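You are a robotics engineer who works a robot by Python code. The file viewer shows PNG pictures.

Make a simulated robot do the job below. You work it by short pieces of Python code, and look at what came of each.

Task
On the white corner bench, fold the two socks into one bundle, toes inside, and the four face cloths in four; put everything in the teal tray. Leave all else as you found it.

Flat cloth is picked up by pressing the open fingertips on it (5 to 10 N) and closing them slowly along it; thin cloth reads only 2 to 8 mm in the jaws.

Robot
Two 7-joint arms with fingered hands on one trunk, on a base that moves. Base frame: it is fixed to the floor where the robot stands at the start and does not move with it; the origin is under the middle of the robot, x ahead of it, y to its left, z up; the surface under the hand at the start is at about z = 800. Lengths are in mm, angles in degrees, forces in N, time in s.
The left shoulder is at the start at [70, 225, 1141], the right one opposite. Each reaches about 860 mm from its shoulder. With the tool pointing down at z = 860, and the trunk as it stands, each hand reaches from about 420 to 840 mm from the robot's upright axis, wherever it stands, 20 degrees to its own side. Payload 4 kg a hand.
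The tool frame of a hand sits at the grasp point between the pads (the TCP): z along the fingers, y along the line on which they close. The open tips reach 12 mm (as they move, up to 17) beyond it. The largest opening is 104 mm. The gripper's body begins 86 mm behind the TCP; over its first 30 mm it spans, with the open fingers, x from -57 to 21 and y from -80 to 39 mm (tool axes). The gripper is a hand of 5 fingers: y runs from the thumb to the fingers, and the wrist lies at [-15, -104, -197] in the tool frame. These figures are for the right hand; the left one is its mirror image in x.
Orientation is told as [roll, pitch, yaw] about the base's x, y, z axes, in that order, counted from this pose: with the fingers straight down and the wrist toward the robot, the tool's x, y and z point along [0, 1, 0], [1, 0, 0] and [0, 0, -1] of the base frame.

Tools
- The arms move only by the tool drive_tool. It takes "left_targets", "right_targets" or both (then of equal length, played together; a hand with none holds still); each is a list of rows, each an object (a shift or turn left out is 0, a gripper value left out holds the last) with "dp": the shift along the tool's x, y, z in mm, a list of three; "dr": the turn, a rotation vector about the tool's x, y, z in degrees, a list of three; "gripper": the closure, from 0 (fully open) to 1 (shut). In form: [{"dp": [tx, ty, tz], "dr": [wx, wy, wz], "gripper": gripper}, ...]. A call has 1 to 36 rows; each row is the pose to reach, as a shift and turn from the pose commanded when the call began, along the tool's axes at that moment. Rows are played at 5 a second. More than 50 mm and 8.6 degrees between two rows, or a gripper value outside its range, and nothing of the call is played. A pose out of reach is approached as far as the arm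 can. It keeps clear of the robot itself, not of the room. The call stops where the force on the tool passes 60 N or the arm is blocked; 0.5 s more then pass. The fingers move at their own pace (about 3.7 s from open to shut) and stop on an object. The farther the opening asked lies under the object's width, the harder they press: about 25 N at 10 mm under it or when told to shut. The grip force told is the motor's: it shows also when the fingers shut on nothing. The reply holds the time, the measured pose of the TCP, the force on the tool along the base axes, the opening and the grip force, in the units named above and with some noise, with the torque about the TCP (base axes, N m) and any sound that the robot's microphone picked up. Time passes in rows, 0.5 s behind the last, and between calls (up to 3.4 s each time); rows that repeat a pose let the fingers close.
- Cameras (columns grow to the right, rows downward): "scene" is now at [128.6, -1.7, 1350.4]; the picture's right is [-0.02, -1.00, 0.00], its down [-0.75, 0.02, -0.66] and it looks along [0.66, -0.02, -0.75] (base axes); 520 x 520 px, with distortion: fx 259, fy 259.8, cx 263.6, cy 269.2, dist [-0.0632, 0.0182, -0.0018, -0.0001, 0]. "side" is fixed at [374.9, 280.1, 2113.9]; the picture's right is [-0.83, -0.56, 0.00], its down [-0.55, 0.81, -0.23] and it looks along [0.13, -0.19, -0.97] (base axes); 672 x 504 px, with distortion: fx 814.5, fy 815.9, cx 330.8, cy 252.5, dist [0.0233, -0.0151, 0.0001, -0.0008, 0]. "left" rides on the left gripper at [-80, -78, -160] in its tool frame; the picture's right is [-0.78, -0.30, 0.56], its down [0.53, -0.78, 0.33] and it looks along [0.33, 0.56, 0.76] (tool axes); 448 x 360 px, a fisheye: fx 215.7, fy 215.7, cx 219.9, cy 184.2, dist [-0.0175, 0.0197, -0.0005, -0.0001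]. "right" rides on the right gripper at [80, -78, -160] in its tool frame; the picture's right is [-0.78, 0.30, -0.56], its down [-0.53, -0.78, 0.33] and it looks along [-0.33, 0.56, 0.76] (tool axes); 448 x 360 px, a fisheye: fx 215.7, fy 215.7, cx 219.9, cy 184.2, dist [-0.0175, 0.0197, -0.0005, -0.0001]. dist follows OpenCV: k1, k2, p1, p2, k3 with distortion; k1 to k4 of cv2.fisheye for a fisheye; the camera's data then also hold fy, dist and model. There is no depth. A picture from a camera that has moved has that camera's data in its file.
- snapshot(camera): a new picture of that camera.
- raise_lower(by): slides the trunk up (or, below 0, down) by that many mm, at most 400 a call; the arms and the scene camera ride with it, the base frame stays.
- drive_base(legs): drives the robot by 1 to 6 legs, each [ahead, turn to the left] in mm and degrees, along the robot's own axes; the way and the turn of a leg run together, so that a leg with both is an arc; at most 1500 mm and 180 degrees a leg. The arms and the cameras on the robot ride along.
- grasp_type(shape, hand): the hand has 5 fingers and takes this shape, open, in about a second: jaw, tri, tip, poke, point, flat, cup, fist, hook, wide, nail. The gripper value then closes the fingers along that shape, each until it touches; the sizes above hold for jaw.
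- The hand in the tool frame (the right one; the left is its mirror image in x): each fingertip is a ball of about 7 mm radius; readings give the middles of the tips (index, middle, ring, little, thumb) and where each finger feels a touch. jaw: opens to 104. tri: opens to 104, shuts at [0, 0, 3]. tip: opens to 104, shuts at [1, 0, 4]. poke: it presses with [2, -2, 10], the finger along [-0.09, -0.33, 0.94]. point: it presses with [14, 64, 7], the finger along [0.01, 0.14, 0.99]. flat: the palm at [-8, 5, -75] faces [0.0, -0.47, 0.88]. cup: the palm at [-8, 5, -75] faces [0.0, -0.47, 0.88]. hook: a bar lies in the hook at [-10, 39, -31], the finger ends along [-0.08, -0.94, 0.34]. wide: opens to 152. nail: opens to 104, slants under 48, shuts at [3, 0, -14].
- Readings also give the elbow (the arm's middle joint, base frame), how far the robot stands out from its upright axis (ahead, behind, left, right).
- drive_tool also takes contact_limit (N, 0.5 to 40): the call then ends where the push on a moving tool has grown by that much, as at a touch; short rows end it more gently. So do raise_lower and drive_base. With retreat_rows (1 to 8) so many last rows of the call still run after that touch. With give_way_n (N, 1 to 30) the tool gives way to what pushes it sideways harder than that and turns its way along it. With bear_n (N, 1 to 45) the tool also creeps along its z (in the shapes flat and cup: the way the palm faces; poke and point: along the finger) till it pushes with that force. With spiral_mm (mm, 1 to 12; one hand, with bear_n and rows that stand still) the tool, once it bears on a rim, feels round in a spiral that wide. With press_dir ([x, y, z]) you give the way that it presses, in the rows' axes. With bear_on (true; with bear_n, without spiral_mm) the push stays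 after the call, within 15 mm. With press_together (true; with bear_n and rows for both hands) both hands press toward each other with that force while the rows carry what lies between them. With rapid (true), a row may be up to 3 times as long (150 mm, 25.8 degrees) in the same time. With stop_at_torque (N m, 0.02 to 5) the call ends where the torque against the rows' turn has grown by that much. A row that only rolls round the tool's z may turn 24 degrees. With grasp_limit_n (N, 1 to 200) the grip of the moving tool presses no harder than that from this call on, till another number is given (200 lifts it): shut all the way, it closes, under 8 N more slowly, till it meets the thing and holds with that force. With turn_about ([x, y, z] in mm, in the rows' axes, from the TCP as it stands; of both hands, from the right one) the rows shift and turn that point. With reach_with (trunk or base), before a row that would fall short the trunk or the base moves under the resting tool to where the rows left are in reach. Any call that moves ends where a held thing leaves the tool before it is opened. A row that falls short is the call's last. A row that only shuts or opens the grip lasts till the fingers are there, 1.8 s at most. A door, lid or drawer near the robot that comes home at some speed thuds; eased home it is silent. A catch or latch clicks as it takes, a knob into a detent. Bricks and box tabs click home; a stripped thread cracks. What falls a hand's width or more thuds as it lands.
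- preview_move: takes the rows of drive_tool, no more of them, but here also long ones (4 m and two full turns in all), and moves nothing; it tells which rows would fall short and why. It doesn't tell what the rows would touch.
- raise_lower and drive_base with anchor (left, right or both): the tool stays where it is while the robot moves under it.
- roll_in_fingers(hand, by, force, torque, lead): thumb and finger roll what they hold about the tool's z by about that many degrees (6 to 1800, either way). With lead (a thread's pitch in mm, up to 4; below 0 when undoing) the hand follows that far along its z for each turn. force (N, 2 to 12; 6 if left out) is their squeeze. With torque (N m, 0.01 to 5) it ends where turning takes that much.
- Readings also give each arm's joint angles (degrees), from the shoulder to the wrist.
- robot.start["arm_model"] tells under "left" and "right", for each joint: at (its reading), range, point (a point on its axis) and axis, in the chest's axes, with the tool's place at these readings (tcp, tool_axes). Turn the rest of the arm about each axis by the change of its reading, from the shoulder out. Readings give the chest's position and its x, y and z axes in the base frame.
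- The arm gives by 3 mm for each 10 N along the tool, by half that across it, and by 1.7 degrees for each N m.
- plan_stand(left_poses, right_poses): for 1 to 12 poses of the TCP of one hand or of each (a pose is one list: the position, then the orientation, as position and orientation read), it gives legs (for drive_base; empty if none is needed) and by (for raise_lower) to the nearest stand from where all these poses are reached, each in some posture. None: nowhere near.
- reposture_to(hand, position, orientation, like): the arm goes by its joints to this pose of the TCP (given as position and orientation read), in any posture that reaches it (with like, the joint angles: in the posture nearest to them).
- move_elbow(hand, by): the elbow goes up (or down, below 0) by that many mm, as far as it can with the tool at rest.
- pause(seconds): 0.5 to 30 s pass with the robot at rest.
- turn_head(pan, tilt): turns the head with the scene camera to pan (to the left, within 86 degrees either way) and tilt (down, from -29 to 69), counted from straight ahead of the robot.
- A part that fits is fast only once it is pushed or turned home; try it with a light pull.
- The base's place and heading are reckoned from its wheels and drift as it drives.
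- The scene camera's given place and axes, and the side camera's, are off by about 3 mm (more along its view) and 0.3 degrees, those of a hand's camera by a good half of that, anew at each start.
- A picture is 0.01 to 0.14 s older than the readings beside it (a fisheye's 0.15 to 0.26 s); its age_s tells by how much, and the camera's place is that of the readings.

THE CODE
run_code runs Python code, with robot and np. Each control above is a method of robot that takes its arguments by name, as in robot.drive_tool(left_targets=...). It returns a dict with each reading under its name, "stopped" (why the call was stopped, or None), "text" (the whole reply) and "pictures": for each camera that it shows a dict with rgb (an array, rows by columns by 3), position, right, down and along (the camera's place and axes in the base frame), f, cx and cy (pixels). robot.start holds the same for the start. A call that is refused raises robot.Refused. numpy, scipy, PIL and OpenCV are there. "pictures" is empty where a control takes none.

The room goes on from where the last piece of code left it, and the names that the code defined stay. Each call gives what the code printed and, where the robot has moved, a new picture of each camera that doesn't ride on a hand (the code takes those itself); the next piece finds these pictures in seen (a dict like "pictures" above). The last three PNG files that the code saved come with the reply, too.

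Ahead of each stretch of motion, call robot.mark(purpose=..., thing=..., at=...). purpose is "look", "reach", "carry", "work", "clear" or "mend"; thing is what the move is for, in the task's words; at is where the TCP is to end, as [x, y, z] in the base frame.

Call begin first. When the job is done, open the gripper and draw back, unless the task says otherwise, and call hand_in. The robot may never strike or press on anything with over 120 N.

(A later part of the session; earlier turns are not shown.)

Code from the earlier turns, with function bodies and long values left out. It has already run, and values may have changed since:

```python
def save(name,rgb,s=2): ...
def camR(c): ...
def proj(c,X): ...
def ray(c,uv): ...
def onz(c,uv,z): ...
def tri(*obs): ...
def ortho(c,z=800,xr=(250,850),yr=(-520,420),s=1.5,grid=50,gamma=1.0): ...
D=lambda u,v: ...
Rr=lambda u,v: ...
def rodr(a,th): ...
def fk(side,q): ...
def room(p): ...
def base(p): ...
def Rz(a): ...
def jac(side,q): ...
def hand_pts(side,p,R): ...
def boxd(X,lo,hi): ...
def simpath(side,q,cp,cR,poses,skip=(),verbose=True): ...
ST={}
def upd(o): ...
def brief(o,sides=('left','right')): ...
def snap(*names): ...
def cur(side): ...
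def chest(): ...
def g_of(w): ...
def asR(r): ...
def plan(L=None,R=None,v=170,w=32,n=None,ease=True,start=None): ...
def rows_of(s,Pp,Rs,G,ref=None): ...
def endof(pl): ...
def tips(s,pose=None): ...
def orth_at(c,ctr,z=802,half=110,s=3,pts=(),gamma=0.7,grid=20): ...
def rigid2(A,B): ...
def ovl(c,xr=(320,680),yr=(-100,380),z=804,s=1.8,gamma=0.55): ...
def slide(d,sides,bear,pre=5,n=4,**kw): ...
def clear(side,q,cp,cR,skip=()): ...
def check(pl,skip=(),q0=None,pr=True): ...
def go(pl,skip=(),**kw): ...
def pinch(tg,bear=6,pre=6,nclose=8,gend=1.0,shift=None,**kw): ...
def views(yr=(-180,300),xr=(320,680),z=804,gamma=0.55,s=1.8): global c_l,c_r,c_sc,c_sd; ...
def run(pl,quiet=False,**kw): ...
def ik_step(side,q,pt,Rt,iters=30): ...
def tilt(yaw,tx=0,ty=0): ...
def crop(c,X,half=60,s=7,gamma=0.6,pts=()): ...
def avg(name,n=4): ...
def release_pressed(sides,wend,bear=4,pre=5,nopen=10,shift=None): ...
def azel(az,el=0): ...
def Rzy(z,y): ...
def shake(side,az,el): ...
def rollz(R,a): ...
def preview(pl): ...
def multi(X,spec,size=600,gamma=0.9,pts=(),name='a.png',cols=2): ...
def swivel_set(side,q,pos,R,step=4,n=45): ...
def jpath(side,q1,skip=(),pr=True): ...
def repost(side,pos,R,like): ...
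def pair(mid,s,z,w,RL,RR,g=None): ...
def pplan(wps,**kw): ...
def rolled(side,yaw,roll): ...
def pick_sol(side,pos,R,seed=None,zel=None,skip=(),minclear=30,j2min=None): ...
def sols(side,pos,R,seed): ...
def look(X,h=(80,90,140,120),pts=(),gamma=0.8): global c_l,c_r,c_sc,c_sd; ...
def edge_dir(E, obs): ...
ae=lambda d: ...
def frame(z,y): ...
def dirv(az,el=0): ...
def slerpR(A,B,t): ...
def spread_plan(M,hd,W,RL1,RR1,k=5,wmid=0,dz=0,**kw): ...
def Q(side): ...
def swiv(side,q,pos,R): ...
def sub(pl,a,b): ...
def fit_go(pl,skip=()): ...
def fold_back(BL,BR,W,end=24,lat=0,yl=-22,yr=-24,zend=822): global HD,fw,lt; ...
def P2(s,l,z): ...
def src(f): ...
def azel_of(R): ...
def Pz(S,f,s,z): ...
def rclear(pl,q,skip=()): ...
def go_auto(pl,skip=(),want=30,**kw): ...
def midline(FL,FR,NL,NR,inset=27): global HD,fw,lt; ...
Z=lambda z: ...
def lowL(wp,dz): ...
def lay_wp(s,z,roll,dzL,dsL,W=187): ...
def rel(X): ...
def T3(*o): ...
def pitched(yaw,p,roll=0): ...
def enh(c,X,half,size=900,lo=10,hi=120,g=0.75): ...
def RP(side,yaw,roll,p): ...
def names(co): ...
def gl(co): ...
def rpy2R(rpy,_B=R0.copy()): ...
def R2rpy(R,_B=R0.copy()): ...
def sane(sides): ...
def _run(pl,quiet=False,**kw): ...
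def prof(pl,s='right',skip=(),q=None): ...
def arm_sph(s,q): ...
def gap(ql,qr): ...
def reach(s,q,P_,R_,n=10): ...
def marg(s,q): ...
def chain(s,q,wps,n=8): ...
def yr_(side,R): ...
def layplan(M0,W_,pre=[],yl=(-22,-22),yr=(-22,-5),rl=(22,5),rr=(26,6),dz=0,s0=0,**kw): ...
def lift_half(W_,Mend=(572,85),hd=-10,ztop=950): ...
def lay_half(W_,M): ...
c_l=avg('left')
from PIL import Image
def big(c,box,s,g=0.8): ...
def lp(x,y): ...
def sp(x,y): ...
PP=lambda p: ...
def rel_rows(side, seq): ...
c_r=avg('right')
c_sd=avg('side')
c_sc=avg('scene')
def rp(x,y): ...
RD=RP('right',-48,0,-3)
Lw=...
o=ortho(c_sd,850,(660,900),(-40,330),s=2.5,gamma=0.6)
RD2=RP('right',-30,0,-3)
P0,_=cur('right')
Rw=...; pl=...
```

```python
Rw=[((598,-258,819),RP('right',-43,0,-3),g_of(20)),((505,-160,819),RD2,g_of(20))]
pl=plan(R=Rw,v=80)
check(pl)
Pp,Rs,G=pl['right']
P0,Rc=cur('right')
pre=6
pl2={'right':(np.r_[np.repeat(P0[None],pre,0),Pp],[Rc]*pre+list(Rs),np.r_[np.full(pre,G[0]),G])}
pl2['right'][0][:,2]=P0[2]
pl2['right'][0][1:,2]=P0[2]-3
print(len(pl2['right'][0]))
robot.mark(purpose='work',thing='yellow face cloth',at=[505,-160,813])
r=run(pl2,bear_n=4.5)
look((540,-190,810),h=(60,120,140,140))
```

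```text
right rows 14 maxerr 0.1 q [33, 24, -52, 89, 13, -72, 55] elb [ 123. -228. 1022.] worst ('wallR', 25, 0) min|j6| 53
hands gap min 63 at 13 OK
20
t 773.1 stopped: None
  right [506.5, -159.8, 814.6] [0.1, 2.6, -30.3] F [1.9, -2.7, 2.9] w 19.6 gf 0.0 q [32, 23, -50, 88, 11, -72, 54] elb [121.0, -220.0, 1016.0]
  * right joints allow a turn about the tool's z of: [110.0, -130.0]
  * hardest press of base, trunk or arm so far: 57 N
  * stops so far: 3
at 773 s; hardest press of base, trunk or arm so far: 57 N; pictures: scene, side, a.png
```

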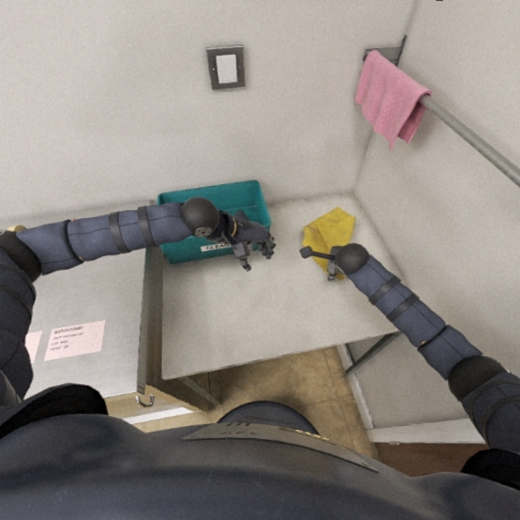

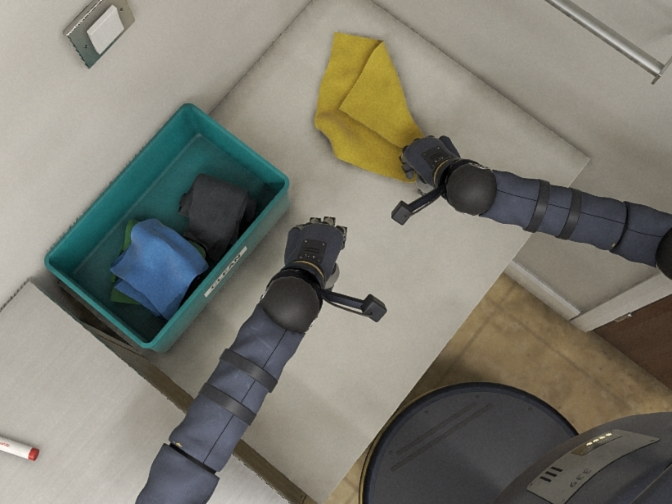

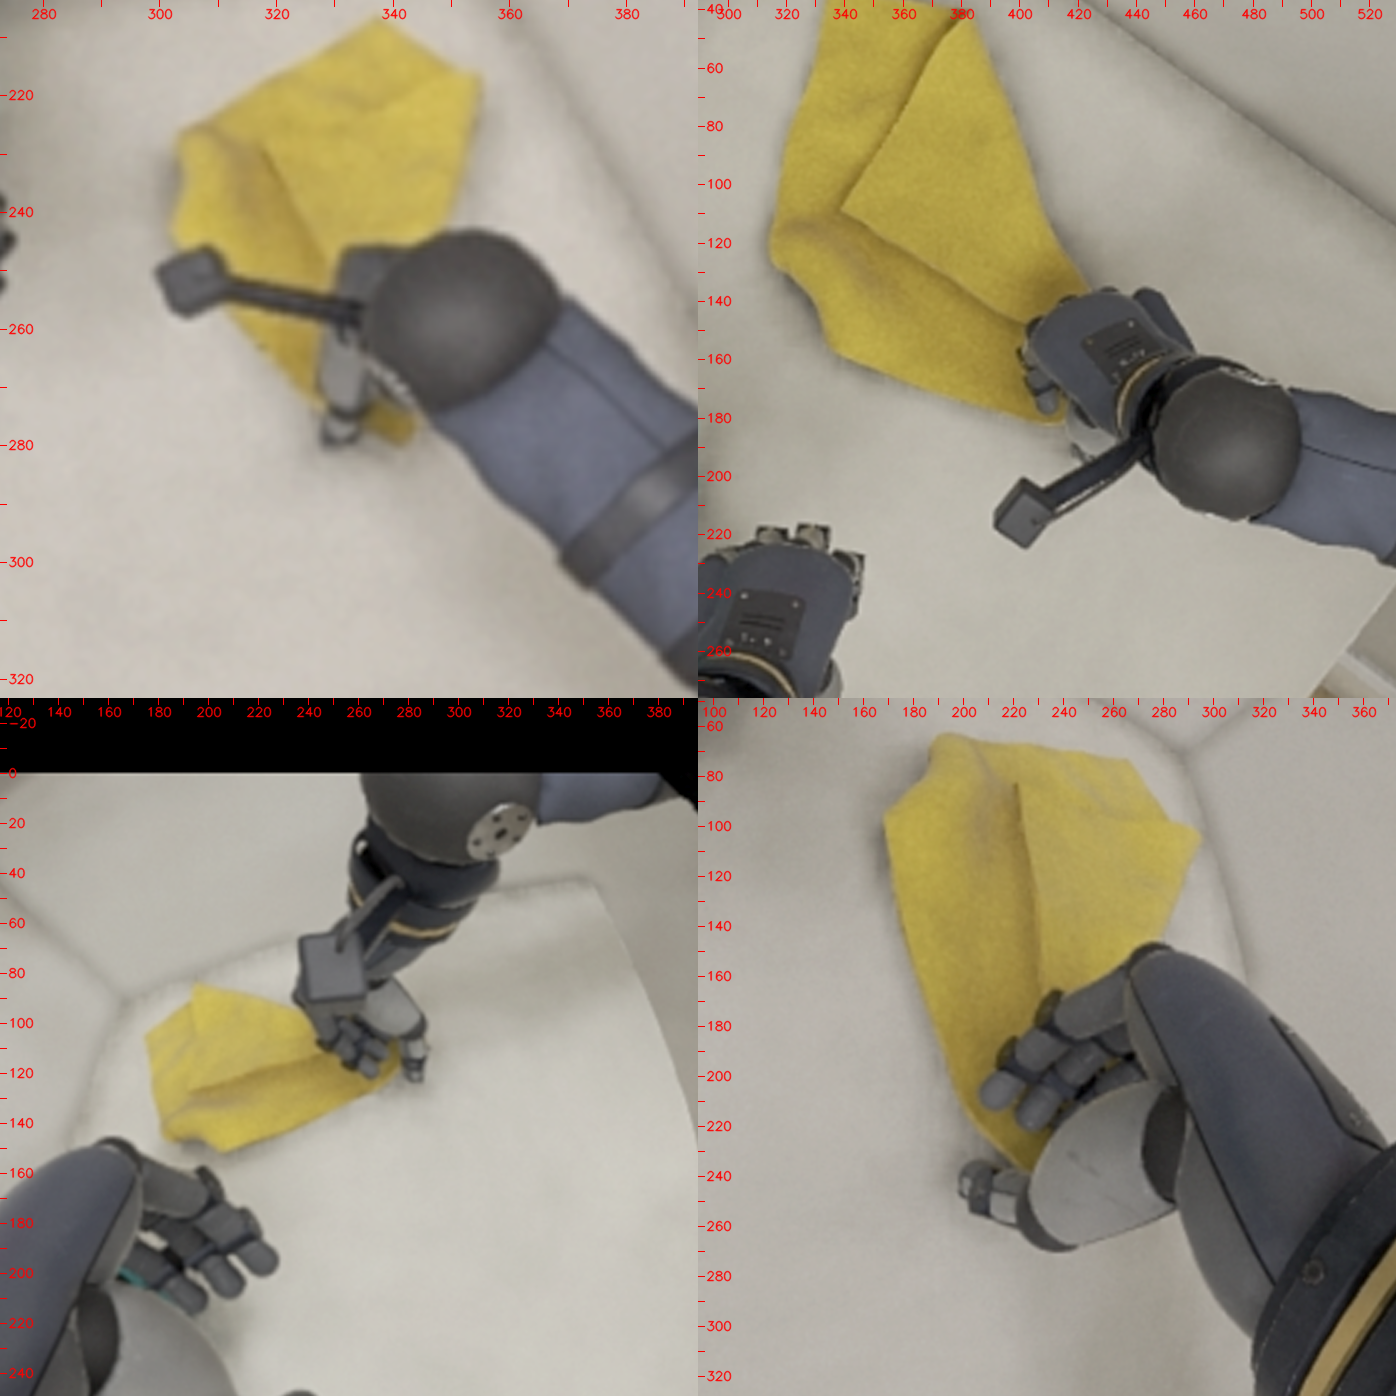

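```python
def topv(c,z,xr,yr,s=2.5,g=0.8):
    o=ortho(c,z,xr,yr,s=s,gamma=g)
    return Image.fromarray(o) if isinstance(o,np.ndarray) else o
def hcat(ims,fn='a.png'):
    W_=Image.new('RGB',(sum(i.width for i in ims),max(i.height for i in ims))); x=0
    for i in ims: W_.paste(i,(x,0)); x+=i.width
    W_.save(fn)
hcat([topv(c,805,(440,810),(-340,-80),2.3,1.3) for c in (c_sd,c_r,c_l)])
```

```text
at 773 s; hardest press of base, trunk or arm so far: 57 N; pictures: a.png
```

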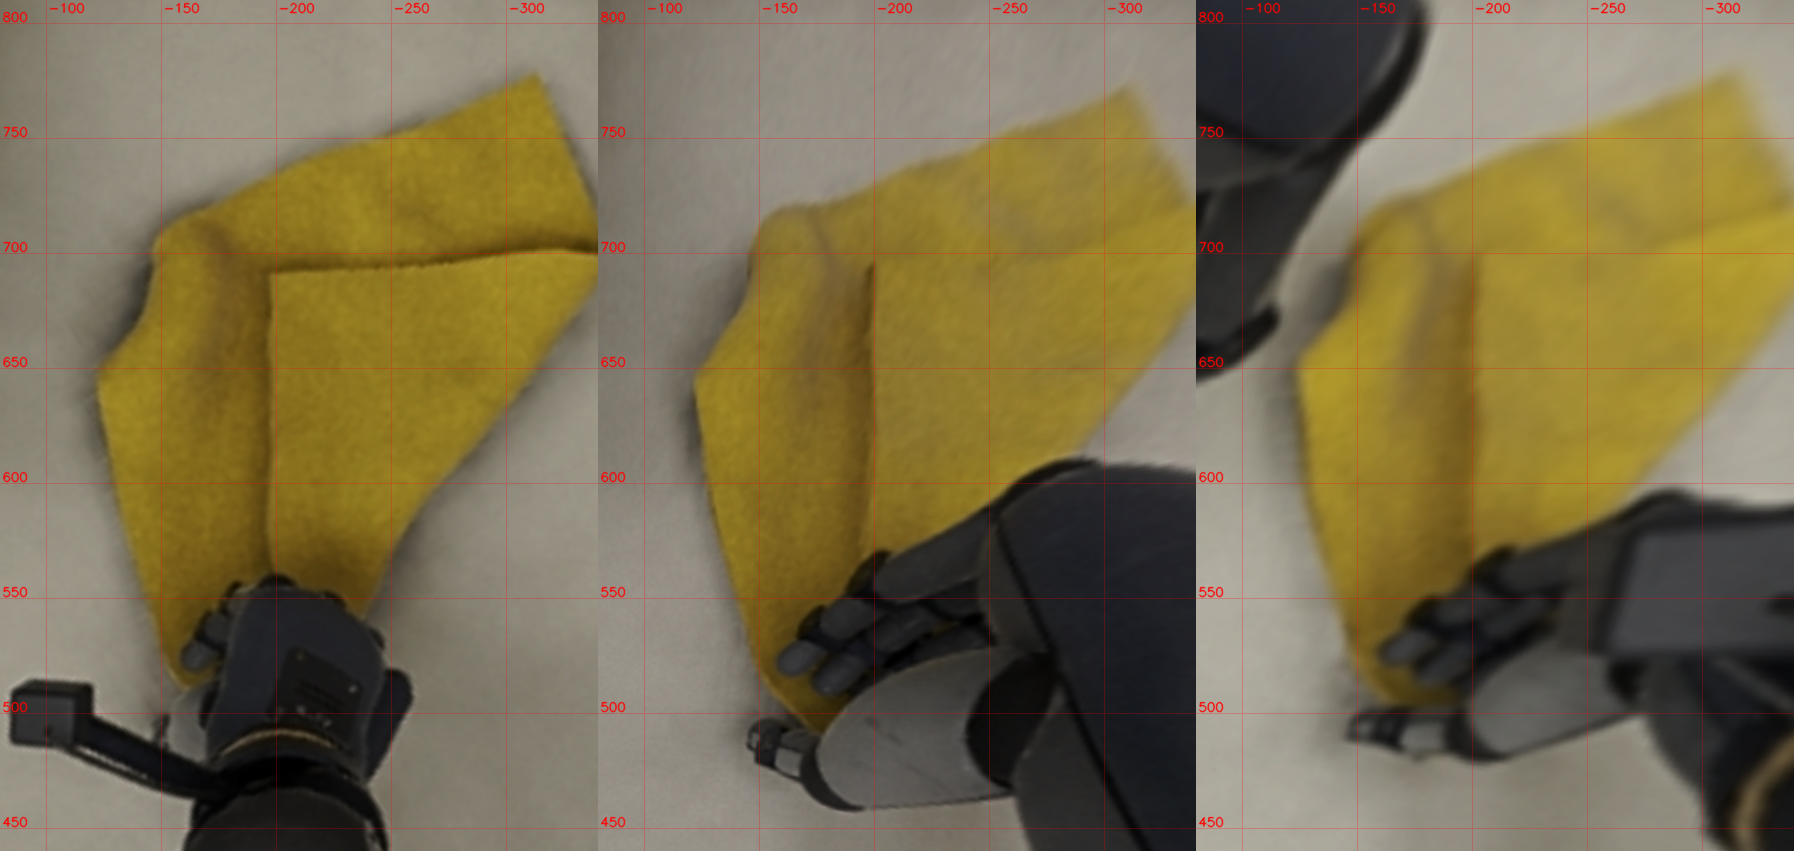

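```python
cp_,cR_=chest()
ql=np.array(ST['left_joint angles'],float)
print(np.round(onz(c_sc,(342.5,279.5),803)))
for y in (-198,-150,-100):
  for yaw in (10,-10,-30,-50):
    out=[]
    for roll in (5,12,20):
        q,e=reach('left',ql,np.array([515,y,815.]),rolled('left',yaw,roll))
        out.append((roll,round(float(e),1),np.round(q).astype(int).tolist()))
    print(y,yaw,out)
```

```text
[ 482. -196.  803.]
-198 10 [(5, 114.1, [55, -10, -84, 50, 18, -88, 110]), (12, 83.6, [55, -10, -87, 51, 17, -81, 115]), (20, 87.7, [57, -6, -95, 56, 19, -76, 126])]
-198 -10 [(5, 63.6, [55, -10, -85, 50, 18, -72, 93]), (12, 38.4, [59, -9, -95, 52, 24, -63, 102]), (20, 47.0, [52, -3, -84, 58, 13, -60, 102])]
-198 -30 [(5, 33.1, [59, -7, -92, 53, 27, -56, 78]), (12, 14.8, [54, -6, -82, 53, 23, -51, 74]), (20, 0.1, [50, -5, -75, 54, 22, -44, 71])]
-198 -50 [(5, 0.5, [59, -8, -90, 48, 40, -42, 49]), (12, 0.1, [55, -6, -81, 48, 42, -39, 41]), (20, 0.1, [55, -4, -79, 46, 53, -34, 33])]
-150 10 [(5, 68.5, [60, -7, -95, 56, 28, -86, 116]), (12, 43.7, [58, -6, -94, 59, 22, -81, 120]), (20, 49.6, [49, -1, -83, 66, 7, -79, 119])]
-150 -10 [(5, 24.7, [60, -5, -96, 60, 26, -71, 100]), (12, 0.1, [49, -4, -79, 63, 11, -68, 94]), (20, 0.0, [43, 0, -72, 68, 4, -62, 94])]
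-150 -30 [(5, 0.0, [51, -2, -80, 63, 18, -61, 71]), (12, 0.0, [49, 1, -77, 66, 18, -55, 72]), (20, 0.0, [46, 5, -74, 68, 20, -48, 72])]
-150 -50 [(5, 0.0, [54, 2, -82, 63, 31, -48, 49]), (12, 0.0, [53, 4, -81, 63, 38, -43, 46]), (20, 0.0, [52, 6, -79, 61, 48, -36, 40])]
-100 10 [(5, 14.7, [52, -3, -84, 64, 15, -88, 110]), (12, 0.0, [44, -2, -76, 70, 3, -84, 108]), (20, 0.0, [38, 1, -71, 75, -4, -79, 110])]
-100 -10 [(5, 0.0, [47, 2, -78, 72, 10, -77, 89]), (12, 0.0, [44, 5, -75, 76, 7, -72, 92]), (20, 0.0, [40, 8, -72, 80, 4, -65, 94])]
-100 -30 [(5, 0.0, [49, 7, -80, 76, 16, -64, 72]), (12, 0.0, [46, 11, -77, 78, 17, -58, 73]), (20, 0.0, [44, 13, -74, 79, 19, -50, 73])]
-100 -50 [(5, 0.0, [52, 11, -82, 76, 29, -50, 51]), (12, 0.0, [51, 14, -80, 75, 36, -44, 48]), (20, 0.0, [50, 15, -79, 73, 46, -38, 43])]
at 773 s; hardest press of base, trunk or arm so far: 57 N; pictures: none, as the robot has not moved
```

```python
P0,Rc=cur('right'); z0=P0[2]
Rw=[((496,-100,z0),RP('right',-46,0,-3),g_of(20)),((500,-35,z0),RP('right',-62,0,-3),g_of(20))]
Lw=[((505,115,940),rolled('left',-52,7),g_of(46)),((470,160,945),rolled('left',-38,8),g_of(46))]
pl=plan(L=Lw,R=Rw,v=80)
check(pl); print(len(pl['right'][0]))
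```

```text
left rows 10 maxerr 0.1 q [49, 61, -76, 135, 30, -64, 69] elb [ 431.  567. 1160.] worst ('trayF', 80, 0) min|j6| 50
right rows 10 maxerr 0.2 q [34, 4, -61, 82, -2, -99, 93] elb [ 183. -130. 1005.] worst ('wallR', 46, 0) min|j6| 73
hands gap min 43 at 5 OK
10
at 773 s; hardest press of base, trunk or arm so far: 57 N; pictures: none, as the robot has not moved
```

```python
Rw=[((505,-118,z0),RP('right',-40,0,-3),g_of(20)),((522,-45,z0),RP('right',-54,0,-3),g_of(20))]
Lw=[((505,125,940),rolled('left',-52,7),g_of(46)),((480,160,945),rolled('left',-38,8),g_of(46))]
pl=plan(L=Lw,R=Rw,v=80)
check(pl); print(len(pl['right'][0]))
```

```text
left rows 11 maxerr 0.1 q [49, 61, -76, 134, 32, -63, 67] elb [ 432.  567. 1162.] worst ('trayF', 80, 0) min|j6| 50
right rows 11 maxerr 0.2 q [34, 4, -58, 80, -3, -92, 83] elb [ 185. -131. 1006.] worst ('wallR', 44, 0) min|j6| 72
hands gap min 55 at 10 OK
11
at 773 s; hardest press of base, trunk or arm so far: 57 N; pictures: none, as the robot has not moved
```

```python
Lw=[((500,130,940),rolled('left',-52,7),g_of(46)),((465,175,945),rolled('left',-38,8),g_of(46))]
pl=plan(L=Lw,R=Rw,v=80)
assert check(pl)['ok']
robot.mark(purpose='work',thing='yellow face cloth',at=[522,-45,814])
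r=run(pl,bear_n=4.5)
look((540,-90,810),h=(60,120,140,140))
hcat([topv(c,805,(420,790),(-290,20),2.0,1.3) for c in (c_sd,c_r,c_sc)],'o1.png')
```

```text
left rows 11 maxerr 0.1 q [48, 64, -76, 137, 29, -62, 69] elb [ 422.  582. 1168.] worst ('trayF', 80, 0) min|j6| 50
right rows 11 maxerr 0.1 q [34, 4, -58, 80, -3, -92, 83] elb [ 185. -131. 1006.] worst ('wallR', 44, 0) min|j6| 72
hands gap min 65 at 0 OK
t 775.7 stopped: None
  left [462.9, 174.0, 925.1] [-8.2, 0.3, -38.1] F [2.0, 0.7, -1.2] w 46.2 gf 0.1 q [44, 63, -75, 135, 26, -61, 69] elb [417.0, 580.0, 1155.0]
  right [521.4, -44.7, 815.2] [-0.4, 3.4, -53.7] F [-1.2, -3.6, 3.2] w 18.9 gf 0.0 q [31, 2, -52, 80, -8, -92, 78] elb [176.0, -112.0, 995.0]
  * left joints allow a turn about the tool's z of: [240.0, -100.0]
  * right joints allow a turn about the tool's z of: [30.0, -160.0]
  * hardest press of base, trunk or arm so far: 57 N
  * stops so far: 3
at 776 s; hardest press of base, trunk or arm so far: 57 N; pictures: scene, side, a.png, o1.png
```

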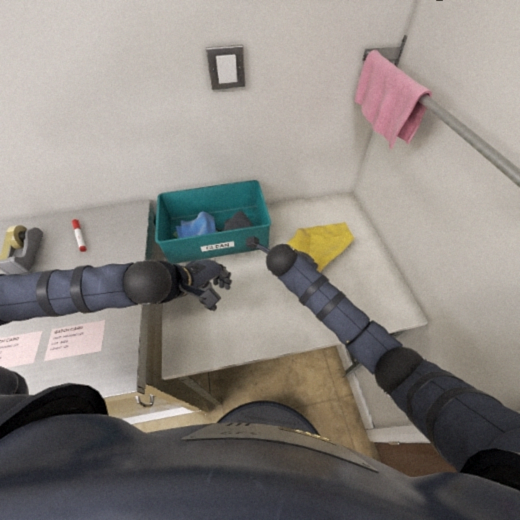

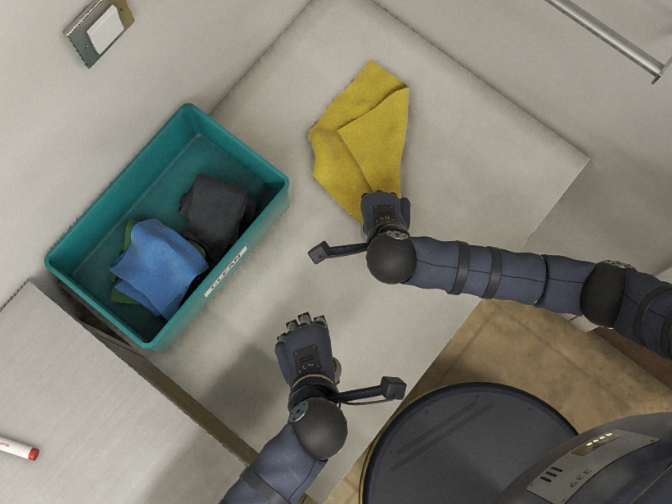

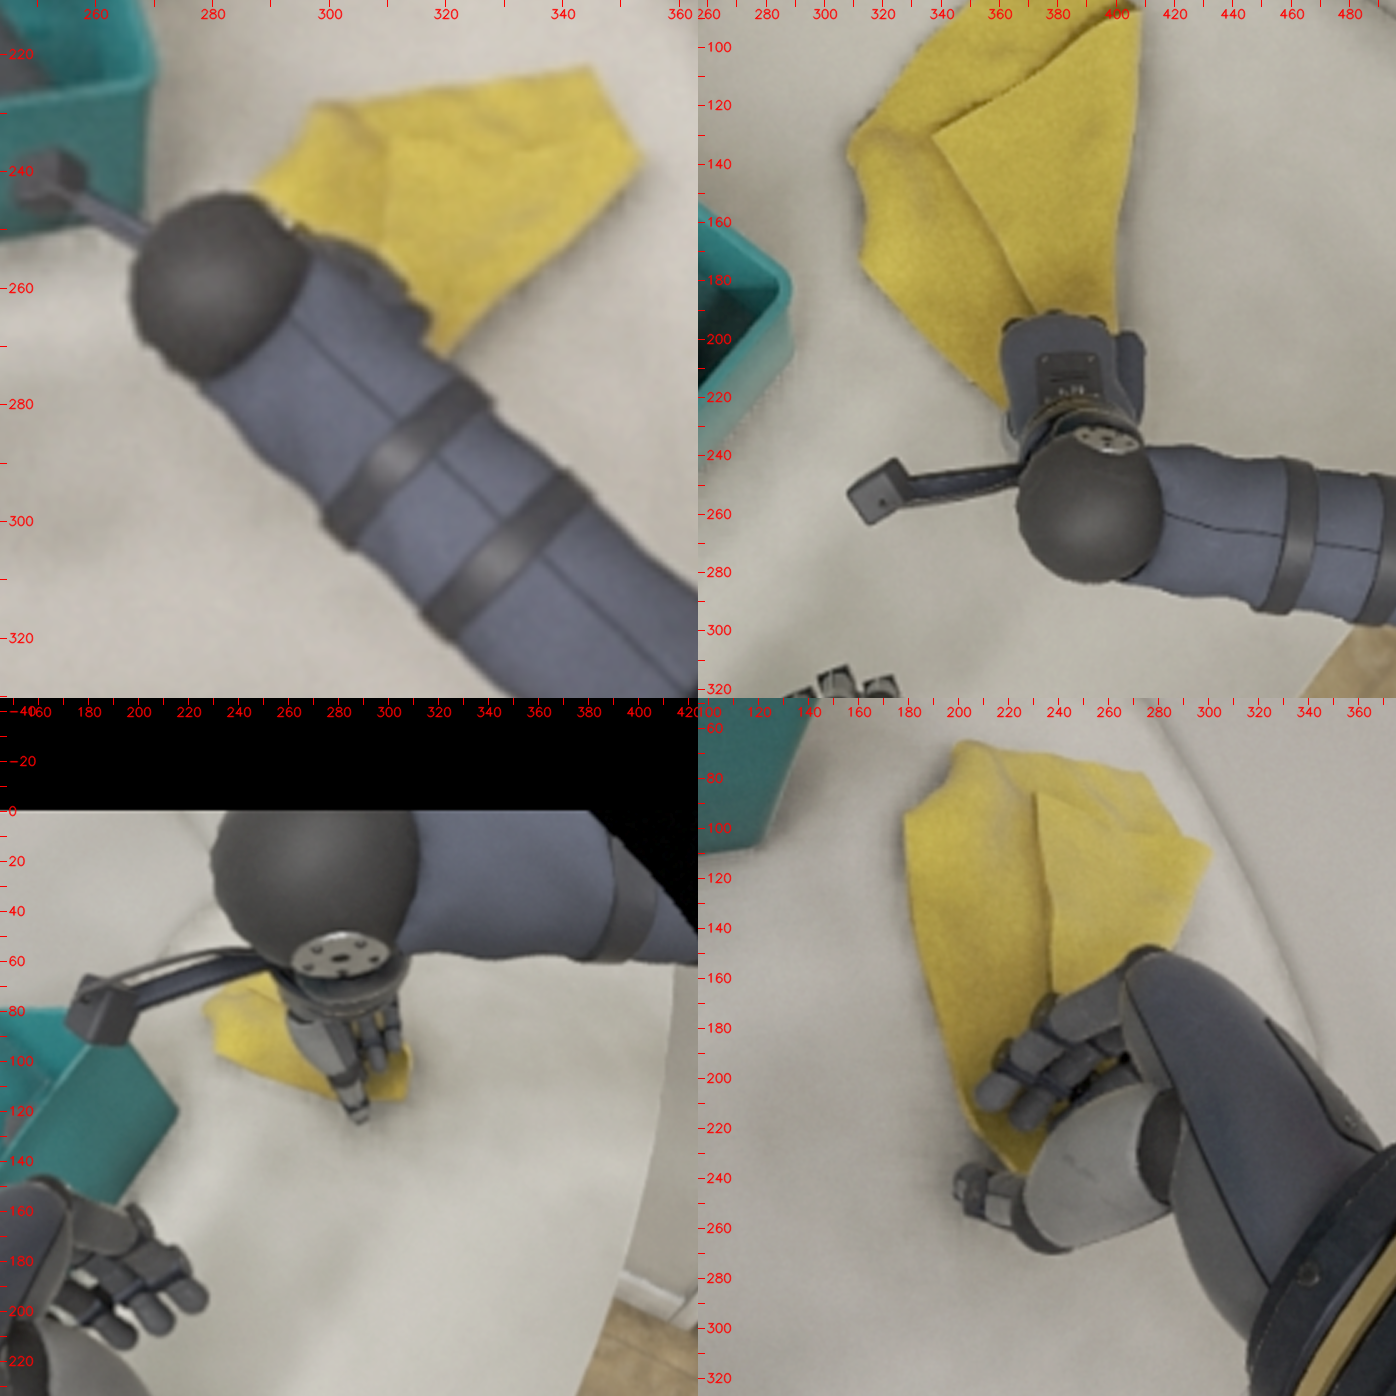

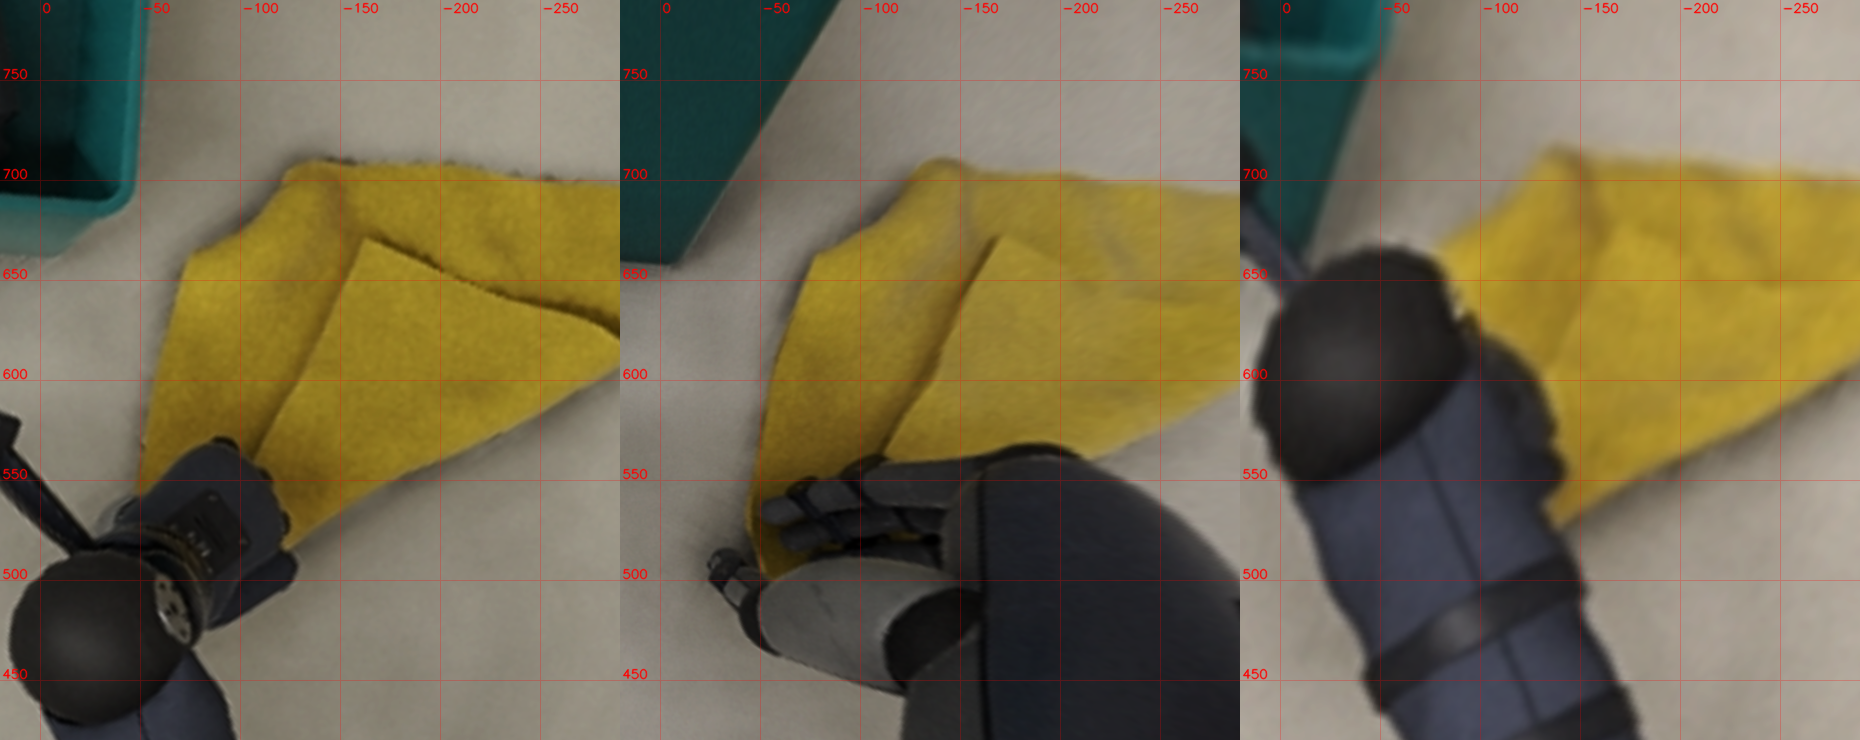

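```python
print(np.round(onz(c_l,(308,116),803)),np.round(onz(c_l,(309,95),810)))
print(np.round(shake('right',60,-25),2)); print(np.round(shake('left',-60,-25),2))
cp_,cR_=chest()
qr=np.array(ST['right_joint angles'],float)
for az,el,P_ in [(50,-25,(470,-100,960)),(70,-25,(470,-80,960)),(30,-25,(450,-100,960)),(50,-40,(450,-140,940)),(20,-45,(440,-160,930)),(90,-30,(500,-60,960))]:
    q,e=reach('right',qr,np.array(P_,float),shake('right',az,el),20)
    print(az,el,P_,round(float(e),1),np.round(q),clear('right',q,cp_,cR_))
```

```text
[483. -55. 803.] [ 495. -100.  810.]
[[ 0.21  0.87  0.45]
 [ 0.37 -0.5   0.78]
 [ 0.91  0.   -0.42]]
[[-0.21  0.87  0.45]
 [ 0.37  0.5  -0.78]
 [-0.91  0.   -0.42]]
50 -25 (470, -100, 960) 0.0 [  4.  37. -29. 115.  29. -27.  81.] ('wallR', 16, array([ -33., -234., 1006.]))
70 -25 (470, -80, 960) 0.0 [ 14.  40. -33. 105.  80. -30.  33.] ('wallR', -10, array([ 1.000e+00, -2.630e+02,  1.025e+03]))
30 -25 (450, -100, 960) 0.0 [ -6.  27. -28. 124. -14. -41. 111.] ('wallR', 79, array([ -61., -169.,  975.]))
50 -40 (450, -140, 940) 0.0 [  6.  41. -26. 117.  30. -41.  75.] ('wallR', -4, array([ -37., -254., 1022.]))
20 -45 (440, -160, 930) 0.0 [  2.  29. -30. 123. -11. -67. 105.] ('wallR', 54, array([ -26., -196.,  981.]))
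90 -30 (500, -60, 960) 0.0 [ 25.  26. -27.  88.  88. -59.  10.] ('wallR', 34, array([  87., -226., 1008.]))
at 776 s; hardest press of base, trunk or arm so far: 57 N; pictures: none, as the robot has not moved
```

```python
ql=np.array(ST['left_joint angles'],float)
qlp,e=reach('left',ql,np.array([508,-80,815.]),rolled('left',-30,6),20); print(np.round(qlp),e)
for az,el,P_ in [(15,-50,(440,-230,930)),(0,-55,(430,-230,920)),(-5,-60,(440,-240,900)),(15,-50,(360,-200,940)),(10,-45,(400,-220,940)),(0,-45,(420,-240,930)),(-10,-60,(470,-260,890))]:
    q,e=reach('right',qr,np.array(P_,float),shake('right',az,el),20)
    print(az,el,P_,round(float(e),1),np.round(q),clear('right',q,cp_,cR_),gap(qlp,q))
for yaw,roll,P_ in [(-30,10,(440,-240,890)),(-30,20,(440,-240,900)),(-40,20,(420,-230,900)),(-45,30,(420,-220,900)),(-50,35,(430,-220,900))]:
    q,e=reach('right',qr,np.array(P_,float),rolled('right',yaw,roll),20)
    print('rolled',yaw,roll,P_,round(float(e),1),np.round(q),clear('right',q,cp_,cR_),gap(qlp,q))
```

```text
[ 47.  11. -79.  82.  15. -65.  73.] 0.0016156165707551088
15 -50 (440, -230, 930) 0.0 [  6.  32. -24. 120.  -4. -71. 101.] ('wallR', 34, array([ -16., -217.,  992.])) 63.38316703861082
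0 -55 (430, -230, 920) 0.2 [  9.  25. -28. 118. -16. -88. 108.] ('wallR', 64, array([  16., -190.,  976.])) 37.601523251402284
-5 -60 (440, -240, 900) 0.1 [ 13.  21. -30. 111. -17. -93. 109.] ('wallR', 74, array([  45., -182.,  974.])) 25.470783411863877
15 -50 (360, -200, 940) 0.0 [ -8.  40. -22. 135.  -8. -73. 108.] ('wallR', 22, array([ -91., -224., 1014.])) 70.12564484915545
10 -45 (400, -220, 940) 0.0 [ -3.  34. -23. 128. -12. -71. 112.] ('wallR', 38, array([ -60., -210.,  996.])) 59.971379858848735
0 -45 (420, -240, 930) 0.0 [  2.  29. -25. 121. -19. -77. 116.] ('wallR', 57, array([ -25., -194.,  980.])) 59.59879473182531
-10 -60 (470, -260, 890) 0.1 [ 18.  18. -29. 101. -19. -92. 111.] ('wallR', 75, array([  79., -176.,  978.])) 3.352357924416083
rolled -30 10 (440, -240, 890) 0.0 [ 22.  43. -35. 107.  28. -66.  50.] ('wallR', -33, array([  21., -287., 1049.])) 44.8830472950295
rolled -30 20 (440, -240, 900) 0.0 [ 19.  46. -31. 107.  38. -57.  49.] ('wallR', -40, array([ 1.000e+00, -2.930e+02,  1.055e+03])) 77.2459343744691
rolled -40 20 (420, -230, 900) 0.0 [ 13.  45. -29. 114.  26. -63.  63.] ('wallR', -30, array([ -16., -281., 1044.])) 67.34663556655659
rolled -45 30 (420, -220, 900) 0.0 [  7.  46. -26. 115.  24. -55.  72.] ('wallR', -24, array([ -39., -274., 1040.])) 78.60237220962784
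rolled -50 35 (430, -220, 900) 0.0 [  6.  43. -25. 114.  20. -52.  79.] ('wallR', -14, array([ -40., -263., 1030.])) 79.33805356534032
at 776 s; hardest press of base, trunk or arm so far: 57 N; pictures: none, as the robot has not moved
```

```python
Rw=[((516,-56,848),RP('right',-50,3,0),g_of(22)),((470,-130,900),slerpR(RP('right',-50,3,0),shake('right',15,-48),0.45),g_of(28)),((415,-190,930),slerpR(RP('right',-50,3,0),shake('right',15,-48),0.85),g_of(32)),((388,-213,940),shake('right',15,-48),g_of(34))]
Lw=[((466,165,922),rolled('left',-38,8),g_of(46)),((474,115,908),rolled('left',-36,8),g_of(46)),((488,20,880),rolled('left',-33,7),g_of(46)),((503,-66,848),rolled('left',-30,6),g_of(46))]
pl=plan(L=Lw,R=Rw,v=170)
check(pl); prof(pl,'right')
```

```text
left rows 12 maxerr 0.1 q [48, 15, -78, 90, 17, -70, 73] elb [ 443.  327. 1061.] worst ('counter', 79, 10) min|j6| 61
right rows 12 maxerr 0.2 q [-5, 37, -21, 130, -7, -70, 106] elb [ -71. -219. 1004.] worst ('wallR', 28, 9) min|j6| 70
hands gap min 63 at 1 OK
[('trayF', 105), ('trayF', 109), ('trayF', 117), ('wallR', 114), ('wallR', 93), ('wallR', 75), ('wallR', 60), ('wallR', 45), ('wallR', 37), ('wallR', 32), ('wallR', 28), ('wallR', 28), ('wallR', 28)]
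at 776 s; hardest press of base, trunk or arm so far: 57 N; pictures: none, as the robot has not moved
```

```python
robot.mark(purpose='reach',thing='yellow face cloth',at=[503,-66,848])
r=go(pl)
look((510,-80,805),h=(45,70,80,120))
hcat([topv(c,804,(450,600),(-160,-20),4.0,1.0) for c in (c_l,c_r,c_sc)],'o1.png')
```

```text
left rows 12 maxerr 0.1 q [48, 15, -78, 90, 17, -70, 73] elb [ 443.  327. 1061.] worst ('counter', 79, 10) min|j6| 61
right rows 12 maxerr 0.2 q [-5, 37, -21, 130, -7, -70, 106] elb [ -71. -219. 1004.] worst ('wallR', 28, 9) min|j6| 70
hands gap min 63 at 1 OK
t 778.5 stopped: None
  left [504.0, -67.6, 847.8] [-6.1, 0.0, -30.2] F [1.2, 2.0, 0.4] w 46.2 gf 0.0 q [48, 14, -78, 90, 17, -70, 72] elb [441.0, 326.0, 1059.0]
  right [386.1, -212.7, 937.3] [41.9, 0.1, -75.1] F [1.5, -1.7, -0.4] w 31.1 gf 0.1 q [-6, 36, -21, 130, -7, -70, 106] elb [-74.0, -215.0, 1003.0]
  * left joints allow a turn about the tool's z of: [60.0, -80.0]
  * right joints allow a turn about the tool's z of: [60.0, -330.0]
  * hardest press of base, trunk or arm so far: 57 N
  * stops so far: 3
at 779 s; hardest press of base, trunk or arm so far: 57 N; pictures: scene, side, a.png, o1.png
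```

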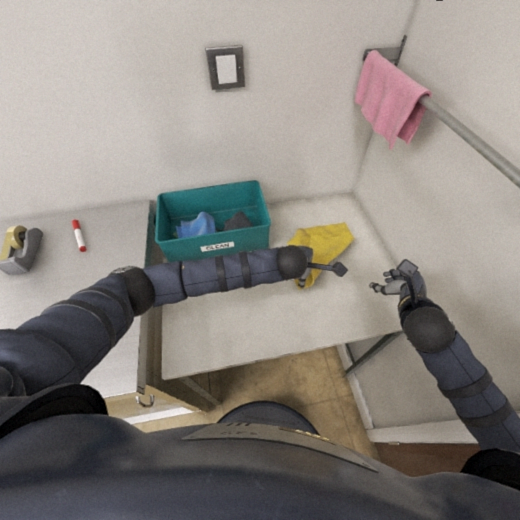

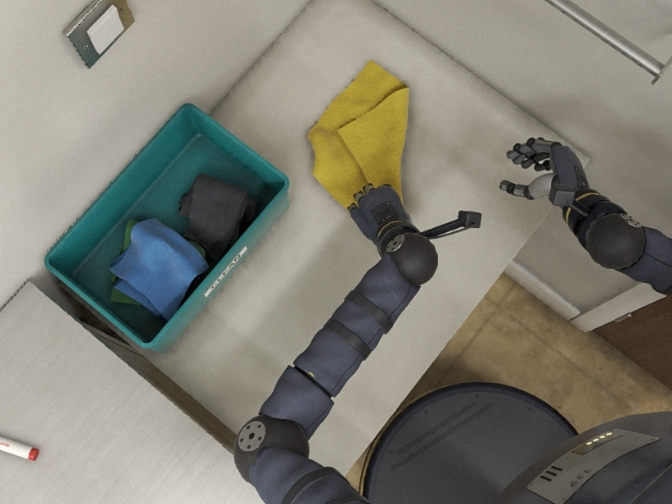

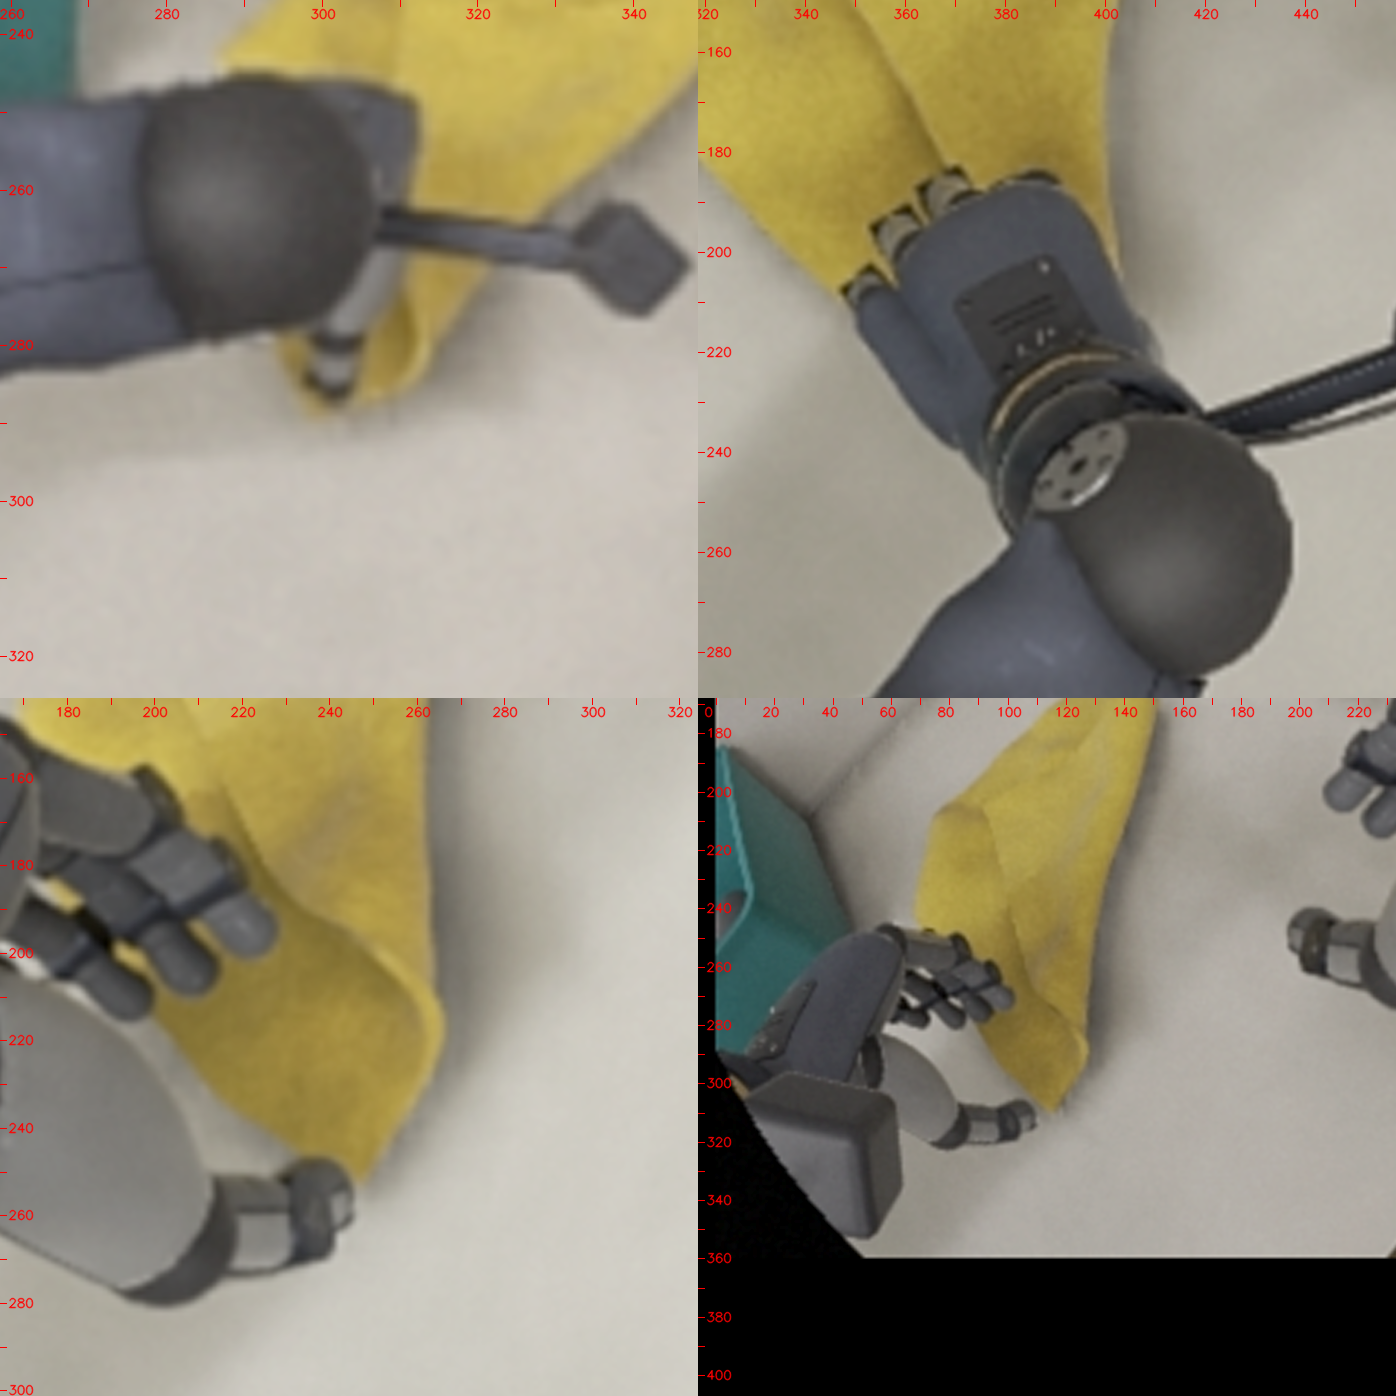

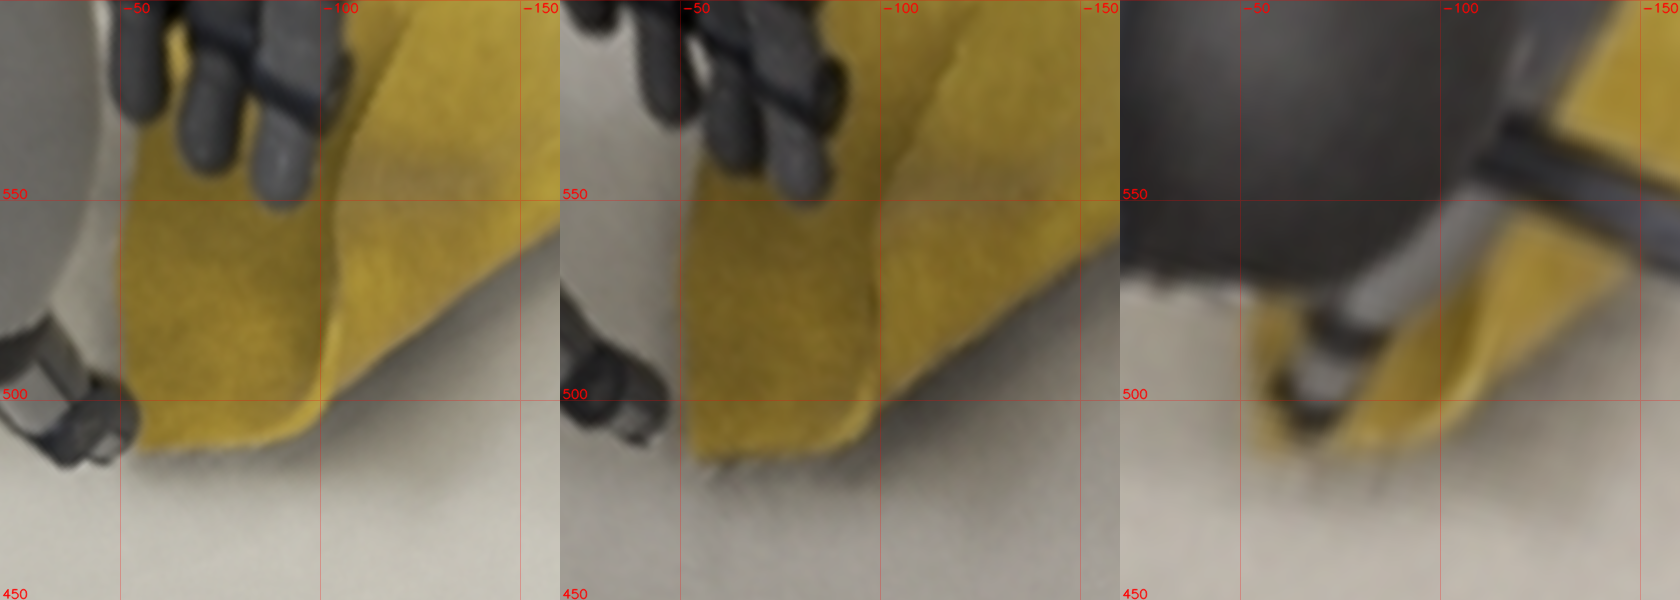

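```python
RLp=rolled('left',-15,5)
pl=plan(L=[((520,-72,830),rolled('left',-18,5),g_of(45)),((524.5,-73.5,818),RLp,g_of(45))],v=70)
print(np.round(tips('left',(np.array([524.5,-73.5,814]),RLp)),0))
robot.mark(purpose='reach',thing='yellow face cloth',at=[524.5,-73.5,815])
r=go(pl)
c_l=avg('left'); c_r=avg('right')
hcat([crop(c_l,(520,-73,810),60,7,1.0) if not isinstance(crop(c_l,(520,-73,810),60,7,1.0),np.ndarray) else Image.fromarray(crop(c_l,(520,-73,810),60,7,1.0)), topv(c_r,804,(450,600),(-160,-20),5.0,1.0)])
```

```text
[[552. -87. 811.]
 [556. -71. 808.]
 [561. -55. 811.]
 [568. -40. 822.]
 [495. -65. 811.]]
left rows 5 maxerr 0.1 q [46, 8, -76, 79, 10, -75, 83] elb [ 422.  293. 1046.] worst ('counter', 77, 1) min|j6| 71
hands gap min 63 at 4 OK
t 780.0 stopped: None
  left [524.6, -72.7, 818.0] [-5.0, -0.1, -14.8] F [0.6, 1.3, -0.1] w 45.9 gf 0.0 q [46, 8, -77, 79, 10, -75, 84] elb [423.0, 294.0, 1047.0]
  * left joints allow a turn about the tool's z of: [70.0, -60.0]
  * hardest press of base, trunk or arm so far: 57 N
  * stops so far: 3
at 780 s; hardest press of base, trunk or arm so far: 57 N; pictures: scene, side, a.png
```

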